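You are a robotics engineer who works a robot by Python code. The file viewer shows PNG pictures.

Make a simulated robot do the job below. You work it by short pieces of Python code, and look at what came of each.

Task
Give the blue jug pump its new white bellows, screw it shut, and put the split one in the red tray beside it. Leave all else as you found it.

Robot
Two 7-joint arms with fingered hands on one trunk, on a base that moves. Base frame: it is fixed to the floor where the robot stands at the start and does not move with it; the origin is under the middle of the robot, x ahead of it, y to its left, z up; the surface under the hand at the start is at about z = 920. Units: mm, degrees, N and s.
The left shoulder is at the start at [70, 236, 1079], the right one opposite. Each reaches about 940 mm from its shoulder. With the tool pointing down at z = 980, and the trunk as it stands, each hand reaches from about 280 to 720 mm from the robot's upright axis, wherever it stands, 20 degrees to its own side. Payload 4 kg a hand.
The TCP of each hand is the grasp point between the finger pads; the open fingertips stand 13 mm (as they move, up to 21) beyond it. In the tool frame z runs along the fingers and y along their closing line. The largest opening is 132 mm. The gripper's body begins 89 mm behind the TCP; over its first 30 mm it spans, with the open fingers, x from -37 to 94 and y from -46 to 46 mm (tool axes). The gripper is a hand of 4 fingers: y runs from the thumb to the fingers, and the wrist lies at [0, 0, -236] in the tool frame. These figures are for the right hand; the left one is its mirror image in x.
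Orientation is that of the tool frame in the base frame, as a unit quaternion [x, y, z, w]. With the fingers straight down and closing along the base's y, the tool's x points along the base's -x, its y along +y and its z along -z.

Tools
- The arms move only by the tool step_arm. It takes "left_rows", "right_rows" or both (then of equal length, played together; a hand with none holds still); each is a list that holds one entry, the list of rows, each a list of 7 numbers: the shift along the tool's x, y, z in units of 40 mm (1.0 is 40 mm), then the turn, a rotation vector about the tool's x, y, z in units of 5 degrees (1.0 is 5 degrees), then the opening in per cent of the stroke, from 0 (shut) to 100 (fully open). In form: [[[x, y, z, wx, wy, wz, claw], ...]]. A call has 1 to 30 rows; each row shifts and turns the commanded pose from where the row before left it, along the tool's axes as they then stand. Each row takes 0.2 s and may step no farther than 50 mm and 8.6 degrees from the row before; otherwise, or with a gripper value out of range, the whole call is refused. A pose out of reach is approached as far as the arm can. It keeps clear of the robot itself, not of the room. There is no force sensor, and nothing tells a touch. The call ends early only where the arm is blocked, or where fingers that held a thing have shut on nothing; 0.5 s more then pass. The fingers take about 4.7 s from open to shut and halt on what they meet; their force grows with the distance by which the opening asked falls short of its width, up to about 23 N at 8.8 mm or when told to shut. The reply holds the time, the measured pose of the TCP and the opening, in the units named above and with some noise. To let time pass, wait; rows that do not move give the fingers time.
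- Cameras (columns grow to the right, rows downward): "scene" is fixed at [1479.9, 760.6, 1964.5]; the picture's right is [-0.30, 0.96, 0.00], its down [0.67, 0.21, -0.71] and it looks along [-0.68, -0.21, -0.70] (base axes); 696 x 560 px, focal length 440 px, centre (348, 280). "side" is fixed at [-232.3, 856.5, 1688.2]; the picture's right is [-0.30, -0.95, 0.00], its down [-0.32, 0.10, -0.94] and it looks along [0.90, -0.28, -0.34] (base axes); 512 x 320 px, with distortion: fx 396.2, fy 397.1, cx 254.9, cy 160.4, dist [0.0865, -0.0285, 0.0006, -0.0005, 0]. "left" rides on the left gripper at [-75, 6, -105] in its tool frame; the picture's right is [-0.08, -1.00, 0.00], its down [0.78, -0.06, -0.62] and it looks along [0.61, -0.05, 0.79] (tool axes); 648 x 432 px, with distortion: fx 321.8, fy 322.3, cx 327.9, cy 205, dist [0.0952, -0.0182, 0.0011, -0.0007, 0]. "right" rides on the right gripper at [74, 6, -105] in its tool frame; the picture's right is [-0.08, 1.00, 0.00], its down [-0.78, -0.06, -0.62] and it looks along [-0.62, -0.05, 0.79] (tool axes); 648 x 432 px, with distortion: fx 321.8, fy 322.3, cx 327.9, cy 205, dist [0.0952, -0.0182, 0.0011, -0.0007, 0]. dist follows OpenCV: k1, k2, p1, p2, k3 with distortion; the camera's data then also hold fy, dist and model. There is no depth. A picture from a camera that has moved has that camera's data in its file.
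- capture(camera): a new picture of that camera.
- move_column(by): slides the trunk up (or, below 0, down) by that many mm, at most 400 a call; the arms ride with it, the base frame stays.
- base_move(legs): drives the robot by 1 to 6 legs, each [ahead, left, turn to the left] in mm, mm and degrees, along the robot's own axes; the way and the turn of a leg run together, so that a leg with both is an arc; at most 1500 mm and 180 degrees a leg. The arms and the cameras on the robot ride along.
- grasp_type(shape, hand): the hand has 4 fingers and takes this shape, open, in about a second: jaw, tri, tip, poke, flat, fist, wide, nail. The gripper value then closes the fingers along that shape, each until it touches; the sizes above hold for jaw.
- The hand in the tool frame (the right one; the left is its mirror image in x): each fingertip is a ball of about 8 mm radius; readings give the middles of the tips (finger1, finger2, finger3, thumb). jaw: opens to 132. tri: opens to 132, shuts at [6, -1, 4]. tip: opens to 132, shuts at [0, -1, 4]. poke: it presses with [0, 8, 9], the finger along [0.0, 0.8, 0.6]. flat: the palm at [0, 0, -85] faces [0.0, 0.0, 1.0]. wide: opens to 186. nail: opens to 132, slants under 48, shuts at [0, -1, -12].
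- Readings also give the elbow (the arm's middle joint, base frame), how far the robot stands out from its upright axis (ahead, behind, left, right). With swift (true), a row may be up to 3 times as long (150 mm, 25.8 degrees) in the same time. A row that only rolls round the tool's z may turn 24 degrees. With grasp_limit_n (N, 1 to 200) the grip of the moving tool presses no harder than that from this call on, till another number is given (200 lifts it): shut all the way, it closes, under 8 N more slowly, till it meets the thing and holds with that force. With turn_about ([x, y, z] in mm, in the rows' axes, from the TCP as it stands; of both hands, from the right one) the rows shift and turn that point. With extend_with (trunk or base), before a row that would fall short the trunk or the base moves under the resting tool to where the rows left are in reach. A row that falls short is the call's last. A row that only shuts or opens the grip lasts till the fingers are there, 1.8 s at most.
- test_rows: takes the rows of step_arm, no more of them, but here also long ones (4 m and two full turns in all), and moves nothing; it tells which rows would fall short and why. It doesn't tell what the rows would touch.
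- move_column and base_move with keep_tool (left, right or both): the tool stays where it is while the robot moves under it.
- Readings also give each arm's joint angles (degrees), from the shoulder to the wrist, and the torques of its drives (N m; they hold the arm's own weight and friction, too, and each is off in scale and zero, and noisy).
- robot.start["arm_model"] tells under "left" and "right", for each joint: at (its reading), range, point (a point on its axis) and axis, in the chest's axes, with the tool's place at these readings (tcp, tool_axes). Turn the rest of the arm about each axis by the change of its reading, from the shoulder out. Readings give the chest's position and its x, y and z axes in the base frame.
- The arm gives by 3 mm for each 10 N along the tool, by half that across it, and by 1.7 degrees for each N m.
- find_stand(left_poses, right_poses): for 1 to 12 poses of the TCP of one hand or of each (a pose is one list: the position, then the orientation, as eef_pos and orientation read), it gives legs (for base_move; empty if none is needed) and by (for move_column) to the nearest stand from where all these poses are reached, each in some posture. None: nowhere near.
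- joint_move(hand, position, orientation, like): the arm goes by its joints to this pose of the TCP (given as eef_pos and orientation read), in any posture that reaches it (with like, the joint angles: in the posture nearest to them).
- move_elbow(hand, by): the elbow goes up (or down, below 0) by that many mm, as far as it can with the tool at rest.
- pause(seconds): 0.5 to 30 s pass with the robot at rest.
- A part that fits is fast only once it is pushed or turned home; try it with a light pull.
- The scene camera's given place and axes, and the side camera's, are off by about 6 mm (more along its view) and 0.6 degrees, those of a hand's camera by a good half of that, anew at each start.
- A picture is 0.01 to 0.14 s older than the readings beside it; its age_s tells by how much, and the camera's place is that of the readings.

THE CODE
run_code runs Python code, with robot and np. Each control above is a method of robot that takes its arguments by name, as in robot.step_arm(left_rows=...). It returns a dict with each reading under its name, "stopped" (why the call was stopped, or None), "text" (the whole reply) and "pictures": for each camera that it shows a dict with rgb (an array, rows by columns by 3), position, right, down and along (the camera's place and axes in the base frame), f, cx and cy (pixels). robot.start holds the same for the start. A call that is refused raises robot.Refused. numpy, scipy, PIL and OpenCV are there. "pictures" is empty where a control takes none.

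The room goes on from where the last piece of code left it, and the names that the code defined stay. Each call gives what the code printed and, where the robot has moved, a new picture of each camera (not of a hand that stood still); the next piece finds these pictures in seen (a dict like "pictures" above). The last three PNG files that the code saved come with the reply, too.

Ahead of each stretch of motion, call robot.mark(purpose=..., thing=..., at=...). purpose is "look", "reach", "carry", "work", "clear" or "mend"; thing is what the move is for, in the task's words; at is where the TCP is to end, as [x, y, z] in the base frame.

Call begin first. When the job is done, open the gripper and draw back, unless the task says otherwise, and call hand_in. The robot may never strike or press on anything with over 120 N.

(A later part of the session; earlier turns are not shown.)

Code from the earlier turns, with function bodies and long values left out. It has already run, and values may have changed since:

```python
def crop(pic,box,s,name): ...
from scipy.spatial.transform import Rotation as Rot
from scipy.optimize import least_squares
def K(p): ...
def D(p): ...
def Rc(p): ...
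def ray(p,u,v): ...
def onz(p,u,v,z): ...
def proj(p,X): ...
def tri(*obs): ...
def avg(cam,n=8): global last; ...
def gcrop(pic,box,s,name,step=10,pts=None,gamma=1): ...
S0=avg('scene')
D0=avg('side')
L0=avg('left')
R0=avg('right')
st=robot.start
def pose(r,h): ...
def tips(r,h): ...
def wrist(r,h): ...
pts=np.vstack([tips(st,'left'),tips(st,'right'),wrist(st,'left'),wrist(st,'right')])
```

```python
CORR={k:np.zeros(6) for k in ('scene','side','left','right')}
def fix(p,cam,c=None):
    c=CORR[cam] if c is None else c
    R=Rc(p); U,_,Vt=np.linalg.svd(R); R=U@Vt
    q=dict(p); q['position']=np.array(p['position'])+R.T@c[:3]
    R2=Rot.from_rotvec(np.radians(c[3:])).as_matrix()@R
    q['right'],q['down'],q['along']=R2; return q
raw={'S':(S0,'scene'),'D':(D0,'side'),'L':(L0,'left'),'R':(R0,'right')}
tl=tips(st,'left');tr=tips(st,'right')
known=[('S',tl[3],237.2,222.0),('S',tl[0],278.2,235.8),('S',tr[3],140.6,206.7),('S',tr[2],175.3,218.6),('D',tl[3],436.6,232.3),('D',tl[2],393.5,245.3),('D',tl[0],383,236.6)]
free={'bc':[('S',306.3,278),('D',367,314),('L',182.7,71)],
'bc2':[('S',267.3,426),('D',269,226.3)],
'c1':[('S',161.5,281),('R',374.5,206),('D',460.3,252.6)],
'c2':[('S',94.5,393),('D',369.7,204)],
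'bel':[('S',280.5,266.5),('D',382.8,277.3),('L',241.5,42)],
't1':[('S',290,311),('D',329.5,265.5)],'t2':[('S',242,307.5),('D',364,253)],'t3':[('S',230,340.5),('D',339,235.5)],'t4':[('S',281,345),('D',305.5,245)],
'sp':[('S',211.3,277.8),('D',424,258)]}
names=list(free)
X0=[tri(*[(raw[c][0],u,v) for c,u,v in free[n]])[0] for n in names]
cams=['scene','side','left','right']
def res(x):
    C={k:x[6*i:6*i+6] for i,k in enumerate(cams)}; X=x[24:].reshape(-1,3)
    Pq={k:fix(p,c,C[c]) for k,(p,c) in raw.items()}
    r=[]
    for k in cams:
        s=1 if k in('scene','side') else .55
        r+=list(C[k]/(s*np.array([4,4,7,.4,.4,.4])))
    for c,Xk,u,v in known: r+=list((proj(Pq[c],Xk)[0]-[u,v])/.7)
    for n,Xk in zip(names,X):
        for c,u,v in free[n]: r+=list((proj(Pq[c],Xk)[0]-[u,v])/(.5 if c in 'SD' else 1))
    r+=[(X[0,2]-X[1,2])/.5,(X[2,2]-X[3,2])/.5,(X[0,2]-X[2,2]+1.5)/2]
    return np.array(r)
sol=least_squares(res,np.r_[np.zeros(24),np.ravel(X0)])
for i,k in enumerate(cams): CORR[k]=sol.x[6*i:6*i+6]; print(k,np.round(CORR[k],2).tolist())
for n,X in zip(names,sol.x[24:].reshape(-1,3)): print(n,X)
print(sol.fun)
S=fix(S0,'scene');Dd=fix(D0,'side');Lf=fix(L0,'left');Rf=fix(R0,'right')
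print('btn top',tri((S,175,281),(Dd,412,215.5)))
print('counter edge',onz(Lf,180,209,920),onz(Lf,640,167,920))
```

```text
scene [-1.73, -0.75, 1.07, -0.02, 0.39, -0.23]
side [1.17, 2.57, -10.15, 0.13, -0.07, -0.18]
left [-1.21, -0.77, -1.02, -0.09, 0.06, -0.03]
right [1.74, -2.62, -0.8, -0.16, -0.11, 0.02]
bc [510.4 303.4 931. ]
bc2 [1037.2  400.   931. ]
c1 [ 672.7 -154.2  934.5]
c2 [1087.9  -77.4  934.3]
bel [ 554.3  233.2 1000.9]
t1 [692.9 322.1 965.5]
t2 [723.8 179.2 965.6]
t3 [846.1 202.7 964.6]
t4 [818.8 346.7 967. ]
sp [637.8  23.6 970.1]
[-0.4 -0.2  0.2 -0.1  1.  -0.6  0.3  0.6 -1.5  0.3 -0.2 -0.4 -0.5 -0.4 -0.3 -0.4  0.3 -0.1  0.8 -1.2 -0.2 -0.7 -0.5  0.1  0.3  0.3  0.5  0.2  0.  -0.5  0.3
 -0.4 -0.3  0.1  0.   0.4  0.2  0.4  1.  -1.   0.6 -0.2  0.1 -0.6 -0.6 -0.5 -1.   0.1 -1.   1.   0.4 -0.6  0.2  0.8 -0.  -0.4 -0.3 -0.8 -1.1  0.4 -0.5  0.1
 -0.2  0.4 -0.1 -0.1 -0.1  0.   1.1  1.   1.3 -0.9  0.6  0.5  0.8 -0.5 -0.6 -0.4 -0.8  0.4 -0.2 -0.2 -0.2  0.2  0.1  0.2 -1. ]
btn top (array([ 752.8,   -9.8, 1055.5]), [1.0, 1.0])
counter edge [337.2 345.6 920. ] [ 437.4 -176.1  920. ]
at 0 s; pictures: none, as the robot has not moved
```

```python
def circ(c,r,z,n=60): 
    t=np.linspace(0,2*np.pi,n,endpoint=False); return np.c_[c[0]+r*np.cos(t),c[1]+r*np.sin(t),np.full(n,z)]
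def fitc(P):
    P=np.array(P)[:,:2]; s=least_squares(lambda x:np.linalg.norm(P-x[:2],axis=1)-x[2],np.r_[P.mean(0),30]); return s.x,np.abs(s.fun).max()
ZB=932
print('base',fitc([onz(S,u,v,ZB) for u,v in [(173,315.5),(177,318.6),(183,319.7),(190,318.3),(195,315),(198.7,311),(199.6,307.5)]]+[onz(Dd,u,v,ZB) for u,v in [(396,250),(400,252.5),(405,254),(411,254.5),(416,253.3),(418.5,250.5)]]))
for z in (1020,1025,1030,1035,1040):
    w=[onz(S,u,v,z) for u,v in [(191.7,274.3),(162.7,278.5),(161.7,297.5),(192,292.7)]]
    c=np.mean(w,0); print(z,c,[(round(np.degrees(np.arctan2(*(a-c)[1::-1]))),round(np.linalg.norm(a-c))) for a in w])
PC=np.array([752.,-9.])
pts=np.vstack([circ(PC,42,932),circ(PC,40,967),circ(PC,44,1035),circ(PC,29,1055)])
gcrop(S,(150,260,225,330),14,'a.png',pts=pts)
BN=np.array([554.3,233.2])
gcrop(Dd,(365,205,440,312),11,'b.png',pts=np.vstack([pts,circ(BN,26,932),circ(BN,26,1001)]))
print(fitc([onz(Lf,u,v,1000) for u,v in [(201.7,32),(207,10),(207,58),(220,73),(235,82),(248,84),(265,79.5),(277,68)]]))
print('card top',tri((S,86.3,215),(S,86.3,215)) if 0 else '')
gcrop(Rf,(324,130,648,432),3.5,'c.png',step=20,pts=pts)
```

```text
base (array([755.4,  -5.9,  41.8]), np.float64(2.5314470685390873))
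1020 [ 740.4  -21.3 1020. ] [(164, 58), (-103, 61), (-16, 59), (77, 61)]
1025 [ 744.3  -17.2 1025. ] [(164, 58), (-103, 61), (-16, 58), (77, 61)]
1030 [ 748.2  -13.1 1030. ] [(164, 58), (-103, 61), (-16, 58), (77, 60)]
1035 [ 752.2   -8.9 1035. ] [(164, 57), (-103, 60), (-16, 58), (77, 60)]
1040 [ 756.1   -4.8 1040. ] [(164, 57), (-103, 60), (-16, 57), (77, 60)]
(array([553. , 233.3,  26. ]), np.float64(0.661265811184947))
card top
at 0 s; pictures: a.png, b.png, c.png
```

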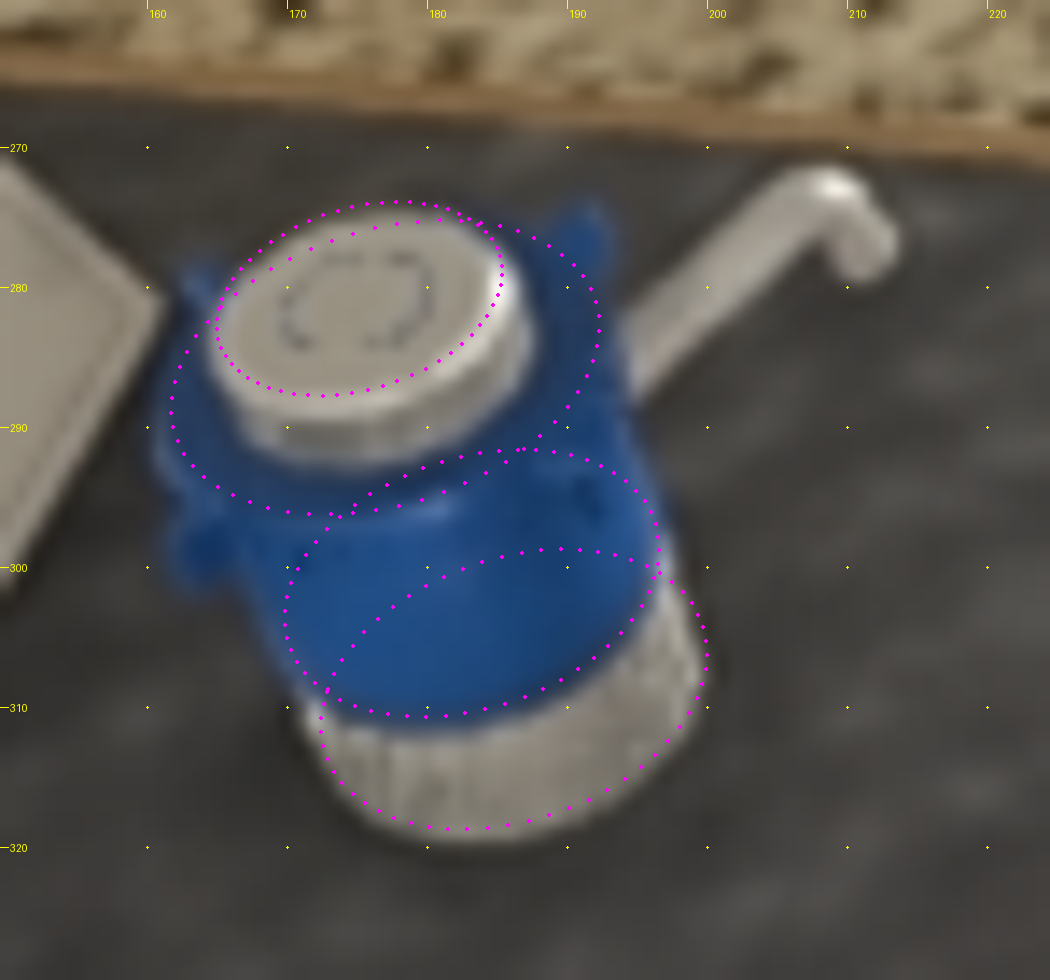

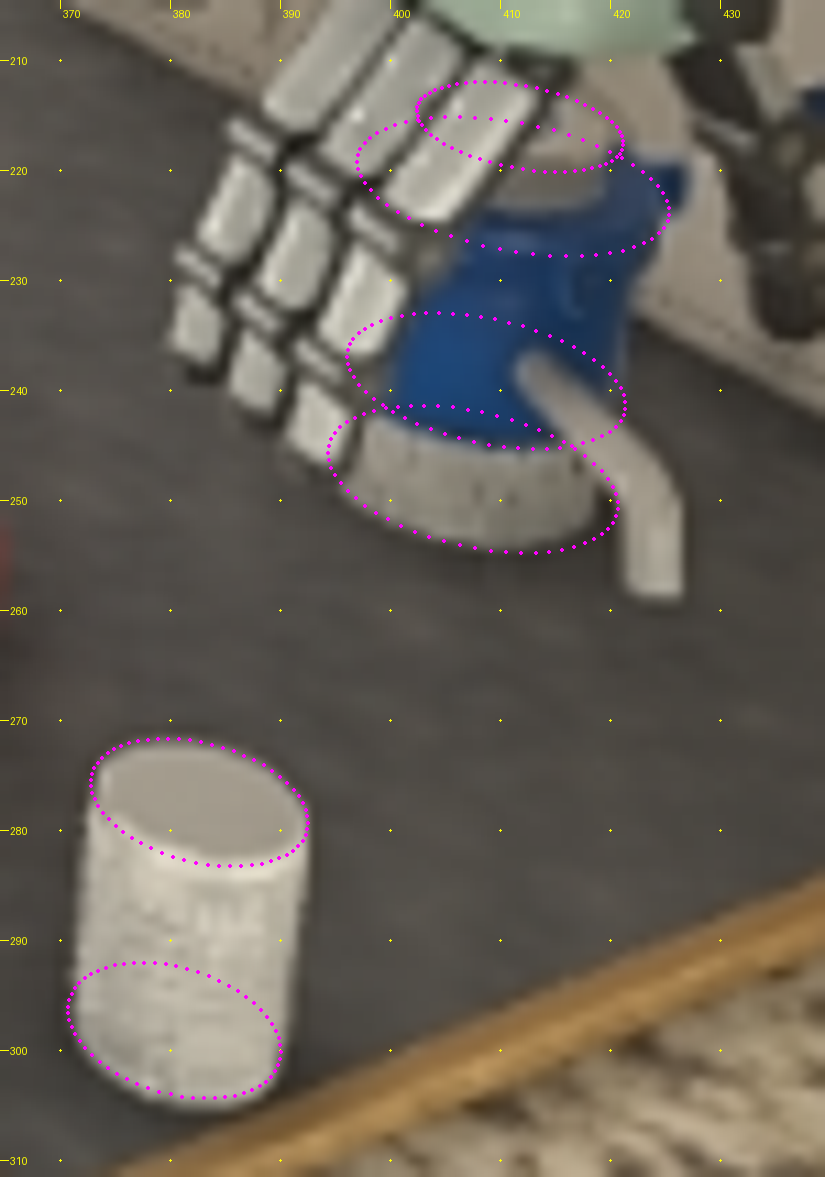

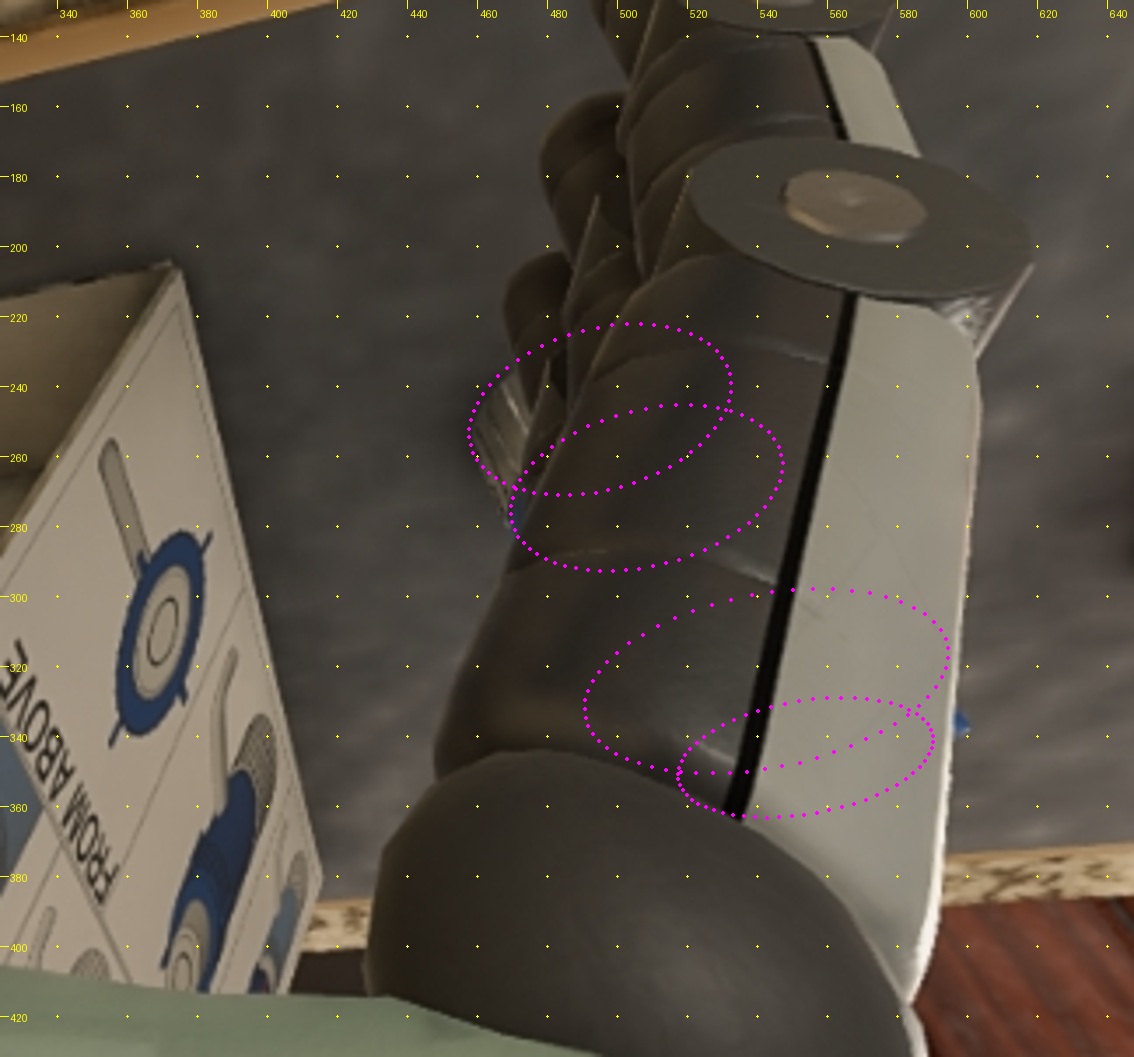

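```python
PC=np.array([755.,-7.])
def onplane(p,u,v,P0,n):
    o,d=ray(p,u,v); return o+d*np.dot(np.array(P0)-o,n)/np.dot(d,n)
a=np.radians(165);sd=np.array([np.cos(a),np.sin(a),0]);sn=np.array([-sd[1],sd[0],0])
for p,u,v in [(S,195,285),(S,201,279.5),(S,208.5,273.8),(S,211.3,277.8),(Dd,412.5,238.5),(Dd,423,249),(Dd,424,258)]:
    X=onplane(p,u,v,[*PC,0],sn); print(X,np.linalg.norm(X[:2]-PC))
c1=np.array([672.7,-154.2,934.5]);c2=np.array([1087.9,-77.4,934.3]);e=(c2-c1)/np.linalg.norm(c2-c1)
print('card top',onplane(S,86.3,215,c1,e))
def Rdown(yaw): # yaw: azimuth of tool y (thumb->fingers)
    y=np.array([np.cos(np.radians(yaw)),np.sin(np.radians(yaw)),0]);z=np.array([0,0,-1.]);return Rot.from_matrix(np.c_[np.cross(y,z),y,z])
def Rside(head,tilt):
    h=np.radians(head);t=np.radians(tilt)
    z=np.array([np.cos(h)*np.cos(t),np.sin(h)*np.cos(t),-np.sin(t)]);y=np.array([np.sin(h),-np.cos(h),0]);return Rot.from_matrix(np.c_[np.cross(y,z),y,z])
def PS(p,R): return [float(a) for a in p]+[float(a) for a in R.as_quat()]
Lp=[PS([*PC,1030],Rdown(120)),PS([*PC,1130],Rdown(120)),PS([770,262,990],Rdown(100)),PS([554,233,990],Rdown(100))]
Rp=[PS([*PC,967],Rside(35,7))]
print(robot.find_stand(left_poses=Lp,right_poses=Rp))
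print(robot.find_stand(left_poses=[PS([1000,100,1030],Rdown(120))]))
gcrop(L0,(290,140,648,330),3.6,'a.png',step=20,gamma=.7)
gcrop(R0,(0,0,648,432),2,'b.png',step=50,gamma=.7)
gcrop(S0,(60,50,380,290),4,'c.png',step=20,gamma=.8)
```

```text
[700.    7.7 991.8] 56.95885481110985
[674.6  14.5 993.9] 83.18562851602462
[643.5  22.9 992.6] 115.42630392252445
[638.3  24.3 970.2] 120.8465362180622
[721.8   1.9 988.1] 34.38174348433707
[649.3  21.3 995.5] 109.47721397722837
[636.1  24.9 971.9] 123.1145866600905
card top [ 699.6 -298.9 1195. ]
{'stopped': None, 'text': 'legs: [[150.0, 75.0, 0.0], [0.0, 0.0, -15.0]]\nby: 200.0', 'legs': [[150.0, 75.0, 0.0], [0.0, 0.0, -15.0]], 'by': 200.0, 'pictures': {}}
{'stopped': None, 'text': 'legs: [[300.0, 150.0, 0.0], [0.0, 0.0, -30.0]]\nby: 100.0', 'legs': [[300.0, 150.0, 0.0], [0.0, 0.0, -30.0]], 'by': 100.0, 'pictures': {}}
at 0 s; pictures: scene, side, a.png, b.png, c.png
```

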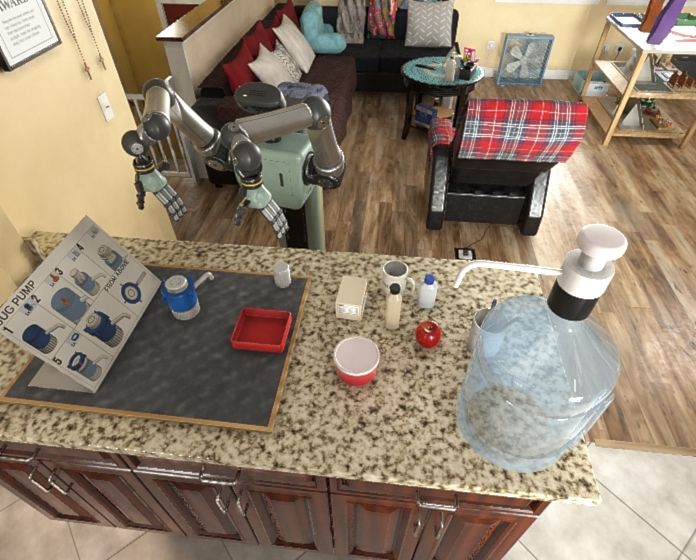

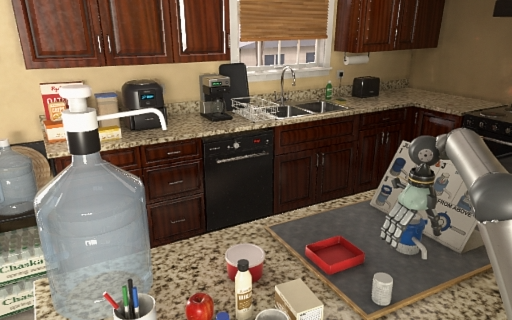

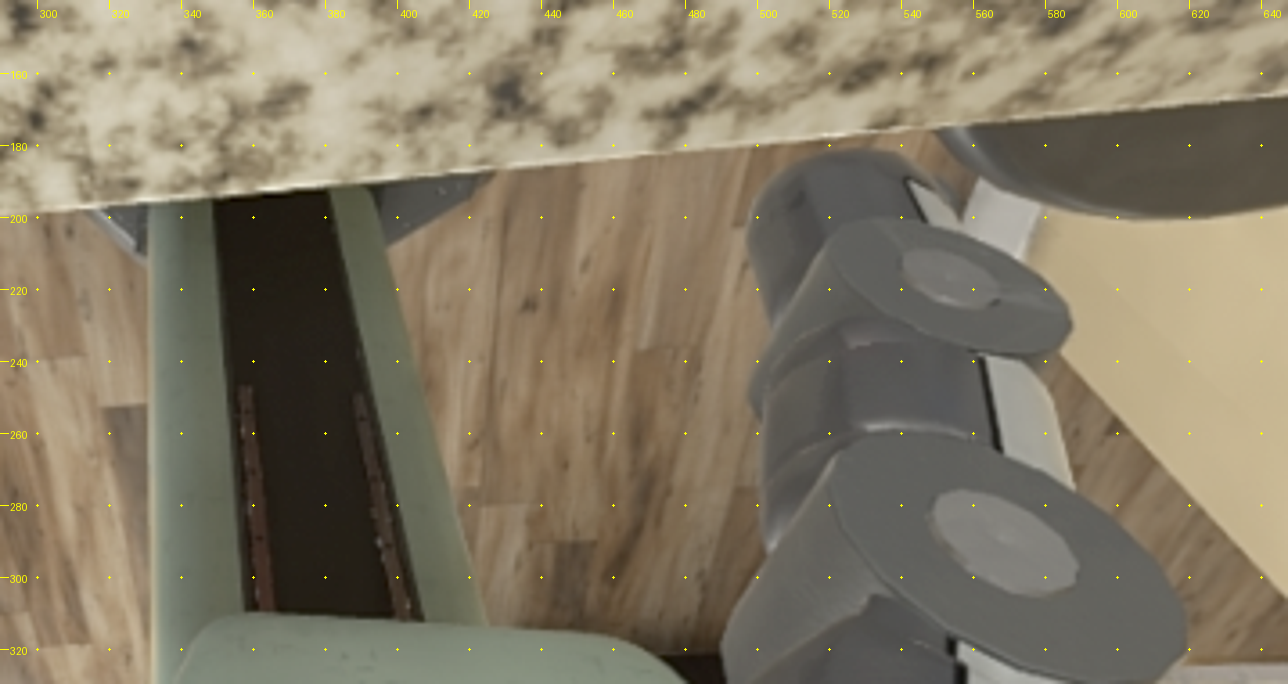

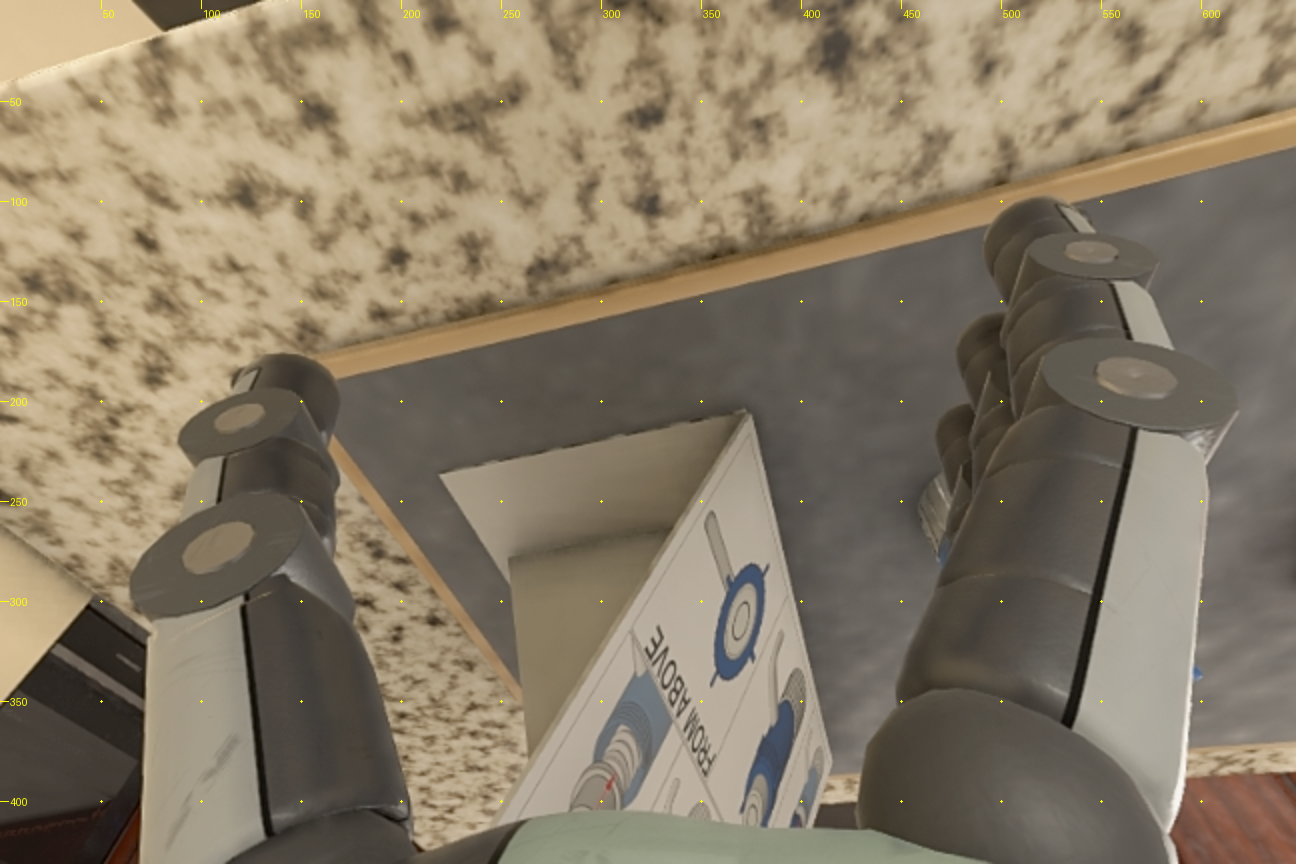

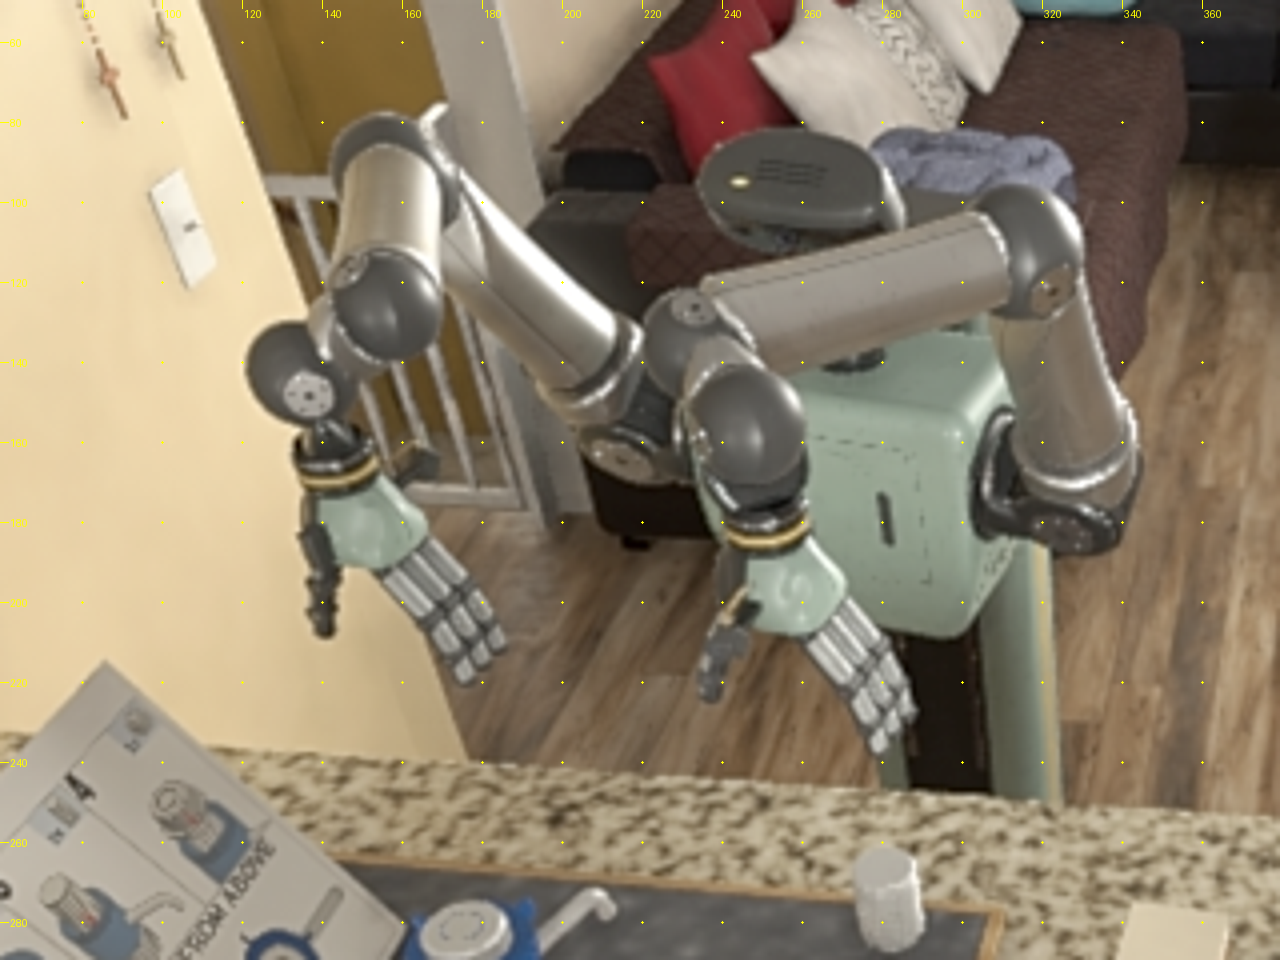

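```python
AM=st['arm_model']
def fk(h,q):
    m=AM[h]; R=np.eye(3);t=np.zeros(3);P=[]
    for i in range(7):
        p=np.array(m['point'][i]);a=np.array(m['axis'][i]);a=a/np.linalg.norm(a)
        P.append(R@p+t)
        Ri=Rot.from_rotvec(a*np.radians(q[i]-m['at'][i])).as_matrix()
        t=t+R@(p-Ri@p);R=R@Ri
    return R@np.array(m['tcp'])+t,R@np.array(m['tool_axes']).T,np.array(P)
def chestT(b): # x,y,heading,dz
    return np.array([b[0]+3.5,b[1]-1,1076+b[3]]),Rot.from_euler('z',b[2],degrees=True).as_matrix()
def ik(h,p,R,b,q0,w=.02):
    c,Rc_=chestT(b); pt=Rc_.T@(np.array(p)-c);Rt=Rc_.T@R.as_matrix()
    rg=np.array(AM[h]['range']); q0=np.clip(q0,rg[:,0]+.1,rg[:,1]-.1)
    def f(q):
        t,Rr,_=fk(h,q); return np.r_[t-pt,200*Rot.from_matrix(Rt.T@Rr).as_rotvec(),w*(q-q0)]
    s=least_squares(f,q0,bounds=(rg[:,0],rg[:,1]),max_nfev=60)
    return s.x,np.linalg.norm(s.fun[:6]),fk(h,s.x)[2]@Rc_.T+c
qL0=np.array(st['left_joint angles']);qR0=np.array(st['right_joint angles'])
rng=np.random.default_rng(0)
for b in [(90,0,-15,150),(90,0,-25,200),(80,50,-30,200),(90,0,-25,300)]:
    print('base',b)
    for p,y in [([*PC,1030],90),([*PC,1130],90),([770,262,990],90),([554,233,990],90)]:
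        q,e,Pj=ik('left',p,Rdown(y),b,qL0); print(' L',p[2],q,round(e,1),Pj[3])
    for q0 in (qR0,np.array([30,20,0,80,0,0,0.])):
      for hd in (20,35):
        q,e,Pj=ik('right',[*PC,967],Rside(hd,7),b,q0); print(' R',hd,q,round(e,1),Pj[3],Pj[4],Pj[5])
```

```text
base (90, 0, -15, 150)
 L 1030 [ 122.2   12.  -135.    70.8  -65.    41.7 -109.7] 0.0 [ 523.9  180.  1392.5]
 L 1130 [ 129.9    6.4 -139.    61.8  -73.5   54.6 -119.5] 0.0 [ 494.7  154.4 1432.3]
 L 990 [ 127.6   40.8 -147.    79.2  -65.4   32.6 -133.6] 0.0 [ 499.   355.8 1373.7]
 L 990 [ 149.8   62.  -147.   131.3  -73.5   17.6 -106.3] 0.0 [ 404.   469.1 1367.5]
 R 20 [ 39.4  13.7 -71.8  95.2  21.1 -32.3 126. ] 0.0 [ 302.3 -355.5  967.1] [ 477.2 -134.4  970.2] [534.5 -87.3 995.8]
 R 35 [ 50.4  21.7 -78.   93.3   6.8 -17.7 144. ] 0.0 [ 324.2 -409.7 1019.3] [ 511.6 -200.9  991. ] [ 562.8 -141.6  995.8]
 R 20 [  4.2 -23.  -19.5  95.8 -10.4 -28.7  73.5] 0.0 [ 186.4 -119.   914.1] [ 462.5 -102.1  968.3] [534.5 -87.3 995.8]
 R 35 [ 11.8 -23.   -4.6  90.6 -40.8 -32.4  83.4] 0.0 [ 226.1 -137.2  921.2] [ 502.  -178.3  962.4] [ 562.8 -141.6  995.8]
base (90, 0, -25, 200)
 L 1030 [ 123.9   28.1 -139.7   85.4  -60.3   32.  -102.4] 0.0 [ 564.1  200.2 1433.9]
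 L 1130 [ 133.1   25.1 -140.1   81.3  -68.4   42.  -108.2] 0.0 [ 536.1  195.4 1480.3]
 L 990 [ 130.4   60.9 -147.    86.5  -70.9   19.6 -135.5] 0.0 [ 520.3  385.6 1376.2]
 L 990 [ 144.6   77.4 -147.   134.2  -84.     6.1 -103.6] 25.0 [ 462.7  456.9 1336.7]
 R 20 [ 38.8   2.1 -76.6  80.4  18.1 -21.5 126.7] 0.0 [ 265.4 -321.4 1010.4] [ 469.7 -129.2  981.8] [534.5 -87.3 995.8]
 R 35 [ 44.3   6.6 -74.5  77.6   1.   -7.1 134.7] 0.0 [ 276.9 -357.1 1033.9] [ 502.7 -192.   998.5] [ 562.8 -141.6  995.8]
 R 20 [  7.5 -23.  -27.4  80.8 -11.3 -19.1  75.5] 0.0 [ 180.1 -136.6  968.9] [ 460.3 -107.5  980.1] [534.5 -87.3 995.8]
 R 35 [ 15.  -23.  -14.3  74.3 -37.5 -22.3  79.5] 0.0 [ 216.5 -160.4  978.9] [ 497.7 -180.5  975.5] [ 562.8 -141.6  995.8]
base (80, 50, -30, 200)
 L 1030 [ 123.1   28.4 -139.9   82.7  -61.2   32.6 -100.3] 0.0 [ 572.2  209.4 1429.3]
 L 1130 [ 132.1   25.2 -140.6   78.4  -69.4   42.5 -106.2] 0.0 [ 544.7  204.9 1475.8]
 L 990 [ 132.2   63.7 -147.    88.8  -72.6   17.7 -131.1] 0.0 [ 534.5  411.4 1371.3]
 L 990 [ 145.6   77.7 -147.   136.8  -84.     6.2  -96.2] 19.6 [ 489.8  474.3 1336.7]
 R 20 [ 40.8   1.5 -74.7  76.7  11.1 -16.3 129.4] 0.0 [ 237.  -286.6 1019. ] [ 467.1 -126.7  988.1] [534.5 -87.3 995.8]
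 R 35 [ 45.6   3.9 -71.2  71.4  -5.9  -0.3 133.7] 0.0 [ 248.8 -311.2 1040.6] [ 499.1 -186.6 1005. ] [ 562.8 -141.6  995.8]
 R 20 [ 12.  -23.  -24.7  76.2 -18.3 -19.   78. ] 0.0 [ 178.7 -107.   974.9] [ 460.6 -108.5  980. ] [534.5 -87.3 995.8]
 R 35 [ 21.3 -23.  -11.9  66.4 -42.9 -20.6  80.2] 0.0 [ 219.6 -137.7  992.6] [ 497.7 -181.5  977.7] [ 562.8 -141.6  995.8]
base (90, 0, -25, 300)
 L 1030 [ 112.9   28.2 -140.    83.6  -53.4   24.1 -100.6] 0.0 [ 586.9  190.2 1477.9]
 L 1130 [ 123.9   28.1 -139.7   85.4  -60.3   32.  -102.4] 0.0 [ 564.1  200.2 1533.9]
 L 990 [ 116.3   59.9 -147.    84.1  -57.6   16.2 -132.6] 0.0 [ 540.8  372.4 1437.3]
 L 990 [ 129.4   86.8 -147.   130.5  -75.2   -9.6 -113.6] 0.0 [ 440.3  478.9 1379.6]
 R 20 [ 26.8  -5.1 -65.6  63.3  14.2  -3.4 114.4] 0.0 [ 231.1 -259.7 1076.4] [ 461.6 -115.9 1001.1] [534.5 -87.3 995.8]
 R 35 [ 33.8  -1.  -65.   59.8  -2.8   7.  119.6] 0.0 [ 254.4 -297.7 1096.3] [ 497.6 -181.5 1013.5] [ 562.8 -141.6  995.8]
 R 20 [  9.2 -23.  -22.3  63.3 -15.   -3.6  71.1] 0.0 [ 188.9 -143.3 1070.4] [ 460.4 -112.6 1000.6] [534.5 -87.3 995.8]
 R 35 [ 17.8 -23.   -8.2  54.4 -38.8  -9.6  66.9] 0.0 [ 229.  -169.5 1083.6] [ 495.7 -182.3  993.3] [ 562.8 -141.6  995.8]
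at 0 s; pictures: none, as the robot has not moved
```

```python
for z in (100,200,300):
    print(z,[onz(Lf,u,v,z)[:2].round().tolist() for u,v in [(314,198),(330,213),(397,208),(421,195),(426,188)]])
for z in (300,450,600,750):
    print('round',z,fitc([onz(Lf,u,v,z) for u,v in [(551,176),(562,189),(580,196),(610,200),(645,198)]]))
print('wall foot',onz(Lf,560,205,0),onz(Lf,561,190,0),'counter end',onz(S,34,232,920),onz(Rf,0,42,920),onz(Rf,0,262,920))
def tool(p,r,h,u,v,x):
    P0,R=pose(r,h); X=onplane(p,u,v,P0+R.apply([x,0,0]),R.apply([1,0,0])); return R.inv().apply(X-P0)
for w in (10,12):
  print([tool(Rf,st,'right',u,v,x) for u,v,x in [(545,124.5,23+w),(568,187.5,23+w),(618,205,23+w),(520,183,23+w),(119,208,w),(109,273,w),(65,295,w),(152,255,w),(88,220,w)]])
```

```text
100 [[-249.0, 178.0], [-329.0, 100.0], [-276.0, -199.0], [-196.0, -288.0], [-158.0, -299.0]]
200 [[-173.0, 178.0], [-247.0, 107.0], [-198.0, -166.0], [-126.0, -247.0], [-91.0, -257.0]]
300 [[-98.0, 178.0], [-164.0, 114.0], [-121.0, -133.0], [-55.0, -206.0], [-23.0, -216.0]]
round 300 (array([ 316.8, -835.3,  347.5]), np.float64(3.7654647795217215))
round 450 (array([ 363.4, -673.8,  292.1]), np.float64(3.165694860739052))
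round 600 (array([ 410. , -512.3,  236.8]), np.float64(2.565925027822516))
round 750 (array([ 456.6, -350.7,  181.4]), np.float64(1.9661551495364051))
wall foot [-275.5 -980.5    0. ] [-191.9 -941.4    0. ] counter end [ 569.8 -793.3  920. ] [ 496.  -453.8  920. ] [ 737.  -621.7  920. ]
[array([ 33. ,  61.4, -20.2]), array([ 33. ,  51.8, -48.1]), array([ 33. ,  56.6, -54.2]), array([ 33. ,  44.1, -45.5]), array([ 10. , -68.6, -13.9]), array([ 10. , -56.2, -43. ]), array([ 10. , -63.4, -49.3]), array([ 10. , -47.5, -37.4]), array([ 10. , -75.5, -19.5])]
[array([ 35. ,  58.8, -24.2]), array([ 35. ,  49.6, -50.7]), array([ 35. ,  54.2, -56.5]), array([ 35. ,  42.3, -48.3]), array([ 12. , -66.3, -16.7]), array([ 12. , -54.2, -44.9]), array([ 12. , -61.2, -50.9]), array([ 12. , -45.8, -39.4]), array([ 12. , -72.9, -22. ])]
at 0 s; pictures: none, as the robot has not moved
```

```python
b=(75,40,-22,270)
for p,y in [([*PC,1030],30),([*PC,1030],350),([*PC,1140],90),([770,262,990],90),([554,233,985],90),([630,135,945],90),([800,100,945],90)]:
    q0=qL0.copy();q0[6]=y-195
    q,e,Pj=ik('left',p,Rdown(y),b,q0); print(' L',p[2],q,round(e,1),Pj[3])
q,e,Pj=ik('right',[*PC,967],Rside(37,7),b,qR0); print(q,e,Pj[3:6])
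def show(r,hs=('left','right')):
    global cur
    cur=r
    print('t',r['time'],'stopped',r['stopped'])
    for h in hs:
        p,R=pose(r,h); y=R.apply([0,1,0]);z=R.apply([0,0,1])
        print(h,p,'yaw',round(np.degrees(np.arctan2(y[1],y[0]))%360,1),'z',np.round(z,3).tolist(),'w',r[h+'_width'],'q',r[h+'_joint angles'],'tau',r[h+'_joint torques'])
robot.mark(purpose='reach',thing='blue jug pump',at=[755,-7,1030])
r=robot.base_move(legs=[[66,54,-22]]);show(r);print(r['robot x, y, heading'])
if not r['stopped']:
    r=robot.move_column(by=270,keep_tool='left');show(r);print(r['text'])
```

```text
L 1030 [ 113.3   15.7 -142.1   73.1  -51.4   33.9 -159.2] 0.0 [ 554.5  182.2 1459.2]
 L 1030 [ 113.3   15.7 -142.1   73.1  -51.4   33.9  160.8] 0.0 [ 554.5  182.2 1459.2]
 L 1140 [ 124.1   14.6 -142.2   72.8  -58.5   43.5 -103. ] 0.0 [ 528.3  185.8 1518.1]
 L 990 [ 116.2   48.1 -147.    80.9  -56.    22.5 -127.1] 0.0 [ 535.   375.4 1431.7]
 L 985 [ 128.1   67.5 -147.   129.2  -65.3   -2.  -103.8] 0.0 [ 469.5  474.2 1418.1]
 L 945 [ 116.1   40.5 -147.   110.2  -47.3    6.4  -96. ] 0.0 [ 547.5  333.1 1444.9]
 L 945 [ 104.    24.1 -147.    65.8  -45.6   31.  -110.2] 0.0 [ 572.9  229.5 1400.7]
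[ 38.5   7.7 -65.6  66.   -4.4   6.6 127.1] 0.02223787894715855 [[ 256.4 -306.3 1083.1]
 [ 503.2 -189.9 1012.5]
 [ 567.6 -148.2  995.8]]
t 2.0 stopped None
left [ 633.5    0.6 1136.5] yaw 68.1 z [-0.002, 0.002, -1.0] w 131.6 q [154.9, 6.4, -143.9, 74.9, -83.4, 70.5, -141.3] tau [15.93, 1.34, 2.92, -6.45, 0.0, -0.06, 0.07]
right [ 489.7 -337.8 1114.7] yaw 68.0 z [-0.004, 0.003, -1.0] w 131.8 q [154.0, 14.6, -138.3, 81.8, -83.8, 62.4, 42.6] tau [14.67, -0.8, 4.41, -3.82, -0.4, 0.02, 0.18]
[71.0, 39.1, -22.1]
t 6.4 stopped None
left [ 632.3    1.2 1134.9] yaw 68.1 z [-0.002, 0.0, -1.0] w 131.6 q [130.1, 26.4, -130.1, 104.1, -62.2, 29.5, -107.7] tau [18.59, -0.69, 7.25, -4.3, 0.0, 0.04, -0.02]
right [ 487.3 -337.7 1383.4] yaw 68.1 z [-0.004, 0.001, -1.0] w 131.8 q [154.1, 14.8, -138.1, 82.1, -83.7, 62.2, 42.9] tau [14.2, -1.43, 3.88, -4.59, -0.43, 0.11, 0.14]
time: 6.4
left_eef_pos: [632.3, 1.2, 1134.9]
left_orientation: [0.19, 0.982, 0.0, -0.001]
left_width: 131.6
left_shape: jaw
left_fingertips: [[-23.0, 73.3, 5.3], [0.1, 73.5, 5.3], [22.5, 74.2, 4.7], [0.3, -75.8, 3.8]]
left_joint angles: [130.1, 26.4, -130.1, 104.1, -62.2, 29.5, -107.7]
left_joint torques: [18.59, -0.69, 7.25, -4.3, 0.0, 0.04, -0.02]
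left_elbow: [517.6, 256.7, 1539.2]
right_eef_pos: [487.3, -337.7, 1383.4]
right_orientation: [0.19, 0.982, 0.0, -0.002]
right_width: 131.8
right_shape: jaw
right_fingertips: [[22.6, 73.5, 4.8], [0.1, 74.4, 5.4], [-22.8, 73.8, 4.5], [0.1, -74.4, 3.1]]
right_joint angles: [154.1, 14.8, -138.1, 82.1, -83.7, 62.2, 42.9]
right_joint torques: [14.2, -1.43, 3.88, -4.59, -0.43, 0.11, 0.14]
right_elbow: [181.9, -329.5, 1644.3]
trunk travel left (down, up): [-828.0, 112.0]
robot x, y, heading: [71.0, 39.1, -22.1]
stands out: [634.0, 288.0, 448.0, 385.0]
chest position: [79.7, 38.0, 1347.6]
chest axes: [[0.9276, -0.3735, -0.0035], [0.3735, 0.9276, -0.0001], [0.0033, -0.0012, 1.0]]
at 6 s; pictures: scene, right, left, side
```

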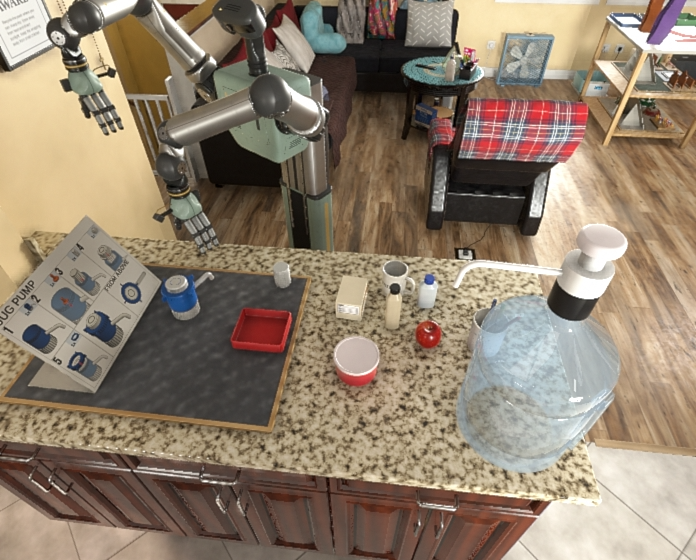

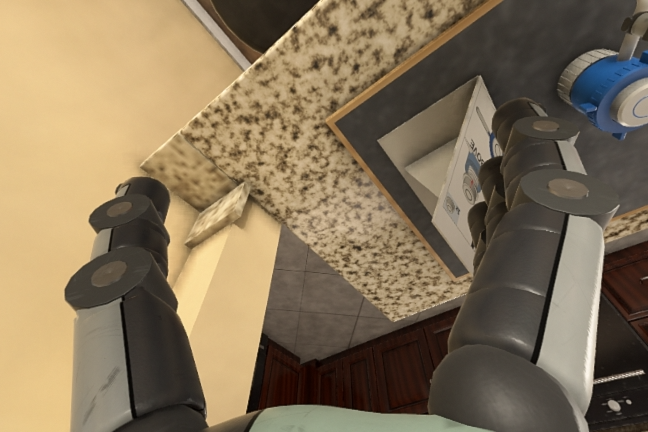

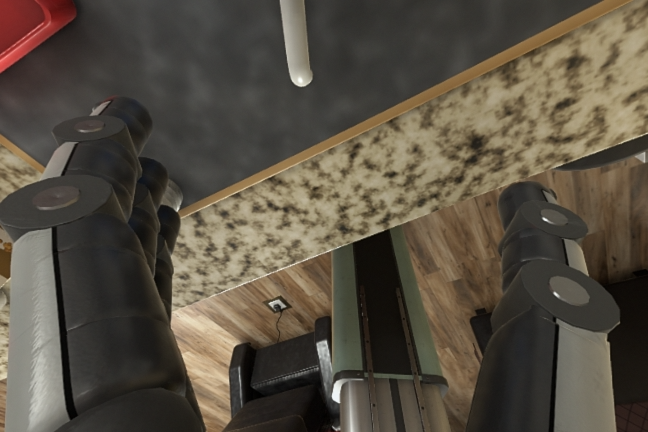

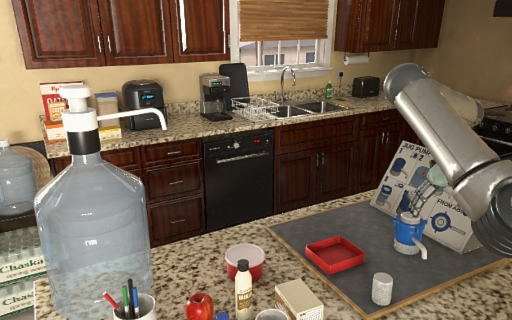

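```python
from scipy.spatial.transform import Slerp
R1=avg('right',4);L1=avg('left',4);S1=avg('scene',4);D1=avg('side',4);st1=cur
CMD={h:list(pose(cur,h))+[100.] for h in ('left','right')}
def W(mm): return float(np.clip(mm/132*100,0,100))
def path(h,wps,step=35,ang=7,rollang=20):
    # wps: (pos,Rot,open%,[step]) ; returns list of poses
    p,R,g=CMD[h]; out=[]
    for w in wps:
        p2=p if w[0] is None else np.array(w[0],float); R2=R if w[1] is None else w[1]; g2=g if w[2] is None else w[2]
        s=w[3] if len(w)>3 else step
        rv=np.degrees((R.inv()*R2).as_rotvec())
        n=int(max(1,np.ceil(np.linalg.norm(p2-p)/s-1e-6),np.ceil(np.linalg.norm(rv)/ang-1e-6)))
        for i in range(1,n+1):
            t=i/n; out.append((p+(p2-p)*t,R*Rot.from_rotvec(np.radians(rv)*t),g+(g2-g)*t))
        p,R,g=p2,R2,g2
    return out
def rows(h,ps):
    p,R,g=CMD[h]; o=[]
    for p2,R2,g2 in ps:
        o.append([float(a) for a in np.r_[R.inv().apply(p2-p)/40,np.degrees((R.inv()*R2).as_rotvec())/5,g2]]); p,R=p2,R2
    return o
def go(left=None,right=None,quiet=False,**kw):
    d={h:list(v) for h,v in (('left',left),('right',right)) if v}
    n=max(len(v) for v in d.values())
    for v in d.values(): v+= [v[-1]]*(n-len(v))
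    for i in range(0,n,30):
        r=robot.step_arm(**{h+'_rows':[rows(h,v[i:i+30])] for h,v in d.items()},**kw)
        for h,v in d.items(): CMD[h]=list(v[i:i+30][-1])
        if r['stopped']:
            print(r['text'])
            for h in d: CMD[h][:2]=pose(r,h)
            break
    show(r,tuple(d))
    for h in d:
        p,R=pose(r,h); print('  err',p-CMD[h][0],np.degrees((R*CMD[h][1].inv()).as_rotvec()))
    return r
def test(left=None,right=None):
    print(robot.test_rows(**{h+'_rows':[rows(h,v)] for h,v in (('left',left),('right',right)) if v})['text'])
def handpts(h,p,R,g):
    w=g*1.32/2; P=[]
    def chain(pts,r):
        for a,b in zip(pts[:-1],pts[1:]):
            for t in np.linspace(0,1,5): P.append([*(np.array(a)*(1-t)+np.array(b)*t),r])
    k=(66-w)
    for x in (-23,0,23): chain([[x,w+8,5],[x,63-.62*k,-18],[x,53-.35*k,-46],[x,30,-92]],10)
    chain([[0,-w-10,4],[0,-68+.65*k,-15],[0,-56+.35*k,-44],[0,-33,-90]],11)
    for x in (-20,0,20):
        for y in (-26,0,26):
            for z in (-107,-125): P.append([x,y,z,20])
    for z in (-150,-175,-200): P.append([0,0,z,35])
    P.append([0,0,-236,42]); P.append([80,6,-113,20])
    P=np.array(P,float)
    if h=='left': P[:,0]*=-1
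    return p+R.apply(P[:,:3]),P[:,3]
ctop=np.array([699.6,-298.9,1195.]);cu=ctop-c1
def segd(X,a,b):
    t=np.clip((X-a)@(b-a)/np.dot(b-a,b-a),0,1); return np.linalg.norm(X-a-t[:,None]*(b-a),axis=1)
def clear(h,ps):
    o=[]
    for p,R,g in ps:
        X,r=handpts(h,p,R,g)
        s=np.clip((X-c1)@e,0,422);t=np.clip((X-c1)@cu/(cu@cu),0,1)
        dc=np.linalg.norm(X-c1-s[:,None]*e-t[:,None]*cu,axis=1)-r
        A=np.r_[PC,SPZ]
        ds=np.minimum(segd(X,A+40*sd,A+108*sd),segd(X,A+108*sd,A+122*sd-[0,0,22]))-7-r
        rr=np.linalg.norm(X[:,:2]-PC,axis=1)
        dp=np.hypot(np.maximum(rr-42,0),np.maximum(X[:,2]-1040,0))-r
        o.append([dc.min(),ds.min(),dp.min(),(X[:,2]-r).min()-ZB])
    return np.array(o)
SPZ=992
Rg=Rside(37,6); G=np.r_[PC,967.]
pre=G+Rg.apply([0,0,-90])
pr=path('right',[(pre+[-15,8,60],Rside(37,6),W(104))],step=30,ang=6.5)
n=len(pr); pl=path('left',[([*PC,1150],Rdown(30),100)],step=125/n,ang=40/n)
print(len(pr),len(pl)); print(clear('right',pr).T)
print(clear('right',[(pre+[0,0,z],Rg,W(104)) for z in (40,20,0)]+[(G+Rg.apply([0,0,-d]),Rg,W(104)) for d in (70,50,30,10,0)]).T)
test(pl,pr)
gcrop(fix(R1,'right'),(540,20,648,150),8,'a.png',pts=np.vstack([circ(PC,42,932),circ(PC,40,967),circ(PC,44,1038),circ(PC,29,1055)]))
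gcrop(fix(D1,'side'),(380,200,440,265),15,'b.png',pts=np.vstack([circ(PC,42,932),circ(PC,40,967),circ(PC,44,1038),circ(PC,29,1055)]))
```

```text
22 22
Traceback (most recent call last):
  File "code12", line 76, in <module>
    print(len(pr),len(pl)); print(clear('right',pr).T)
                                  ~~~~~^^^^^^^^^^^^
  File "code12", line 63, in clear
    s=np.clip((X-c1)@e,0,422);t=np.clip((X-c1)@cu/(cu@cu),0,1)
              ~~~~~~^~
ValueError: matmul: Input operand 1 does not have enough dimensions (has 0, gufunc core with signature (n?,k),(k,m?)->(n?,m?) requires 1)
at 6 s; pictures: none, as the robot has not moved
```

```python
CE=(c2-c1)/np.linalg.norm(c2-c1);C1=c1.copy();CU=cu.copy()
def clear(h,ps):
    o=[]
    for p,R,g in ps:
        X,r=handpts(h,p,R,g)
        s=np.clip((X-C1)@CE,0,422);t=np.clip((X-C1)@CU/(CU@CU),0,1)
        dc=np.linalg.norm(X-C1-s[:,None]*CE-t[:,None]*CU,axis=1)-r
        A=np.r_[PC,SPZ]
        ds=np.minimum(segd(X,A+40*sd,A+108*sd),segd(X,A+108*sd,A+122*sd-[0,0,22]))-7-r
        rr=np.linalg.norm(X[:,:2]-PC,axis=1)
        dp=np.hypot(np.maximum(rr-42,0),np.maximum(X[:,2]-1040,0))-r
        o.append([dc.min(),ds.min(),dp.min(),(X[:,2]-r).min()-ZB])
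    return np.array(o)
print(clear('right',pr).T)
print(clear('right',[(pre+[0,0,z],Rg,W(104)) for z in (40,20,0)]+[(G+Rg.apply([0,0,-d]),Rg,W(104)) for d in (70,50,30,10,0)]).T)
test(pl,pr)
gcrop(fix(R1,'right'),(540,20,648,150),8,'a.png',pts=np.vstack([circ(PC,42,932),circ(PC,40,967),circ(PC,44,1038),circ(PC,29,1055)]))
gcrop(fix(D1,'side'),(380,200,440,265),15,'b.png',pts=np.vstack([circ(PC,42,932),circ(PC,40,967),circ(PC,44,1038),circ(PC,29,1055)]))
```

```text
[[220.4 204.8 189.5 174.6 160.4 146.9 134.5 123.5 114.4 107.1 100.1  93.3  86.9  81.1  75.9  71.4  67.6  64.8  62.8  61.7  61.7  62.8]
 [467.  449.6 432.3 415.2 398.4 382.  365.8 349.5 332.3 314.6 296.5 274.5 248.5 222.8 197.5 172.5 147.8 123.7 100.   77.   54.8  33.8]
 [427.6 409.3 391.  372.9 354.8 336.6 318.4 300.1 281.7 263.1 244.3 225.4 206.3 187.2 167.9 148.7 129.7 111.1  93.5  77.7  62.7  50. ]
 [415.7 395.3 375.4 355.9 336.9 318.5 300.6 283.3 266.6 250.4 234.9 219.9 205.4 191.4 177.9 164.8 152.2 139.8 127.8 110.5  90.8  71. ]]
[[43.4 33.6 23.7 29.8 30.7 30.5 32.9 36.3]
 [19.8 11.5 14.4  4.6  1.8  2.3  2.5  2.6]
 [49.7 49.7 49.7 34.5 21.4 12.1  6.9  4.5]
 [51.  31.  11.   8.9  6.8  4.7  2.6  1.6]]
every row is in reach
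left fingertips at the last pose, as now bent (base frame): [[830.0, 10.0, 1147.0], [818.0, 30.0, 1147.0], [807.0, 50.0, 1147.0], [688.0, -45.0, 1148.0]]
right fingertips at the last pose, as now bent (base frame): [[719.0, -107.0, 1061.0], [717.0, -108.0, 1038.0], [715.0, -110.0, 1015.0], [627.0, 10.0, 1038.0]]
at 6 s; pictures: scene, side, a.png, b.png
```

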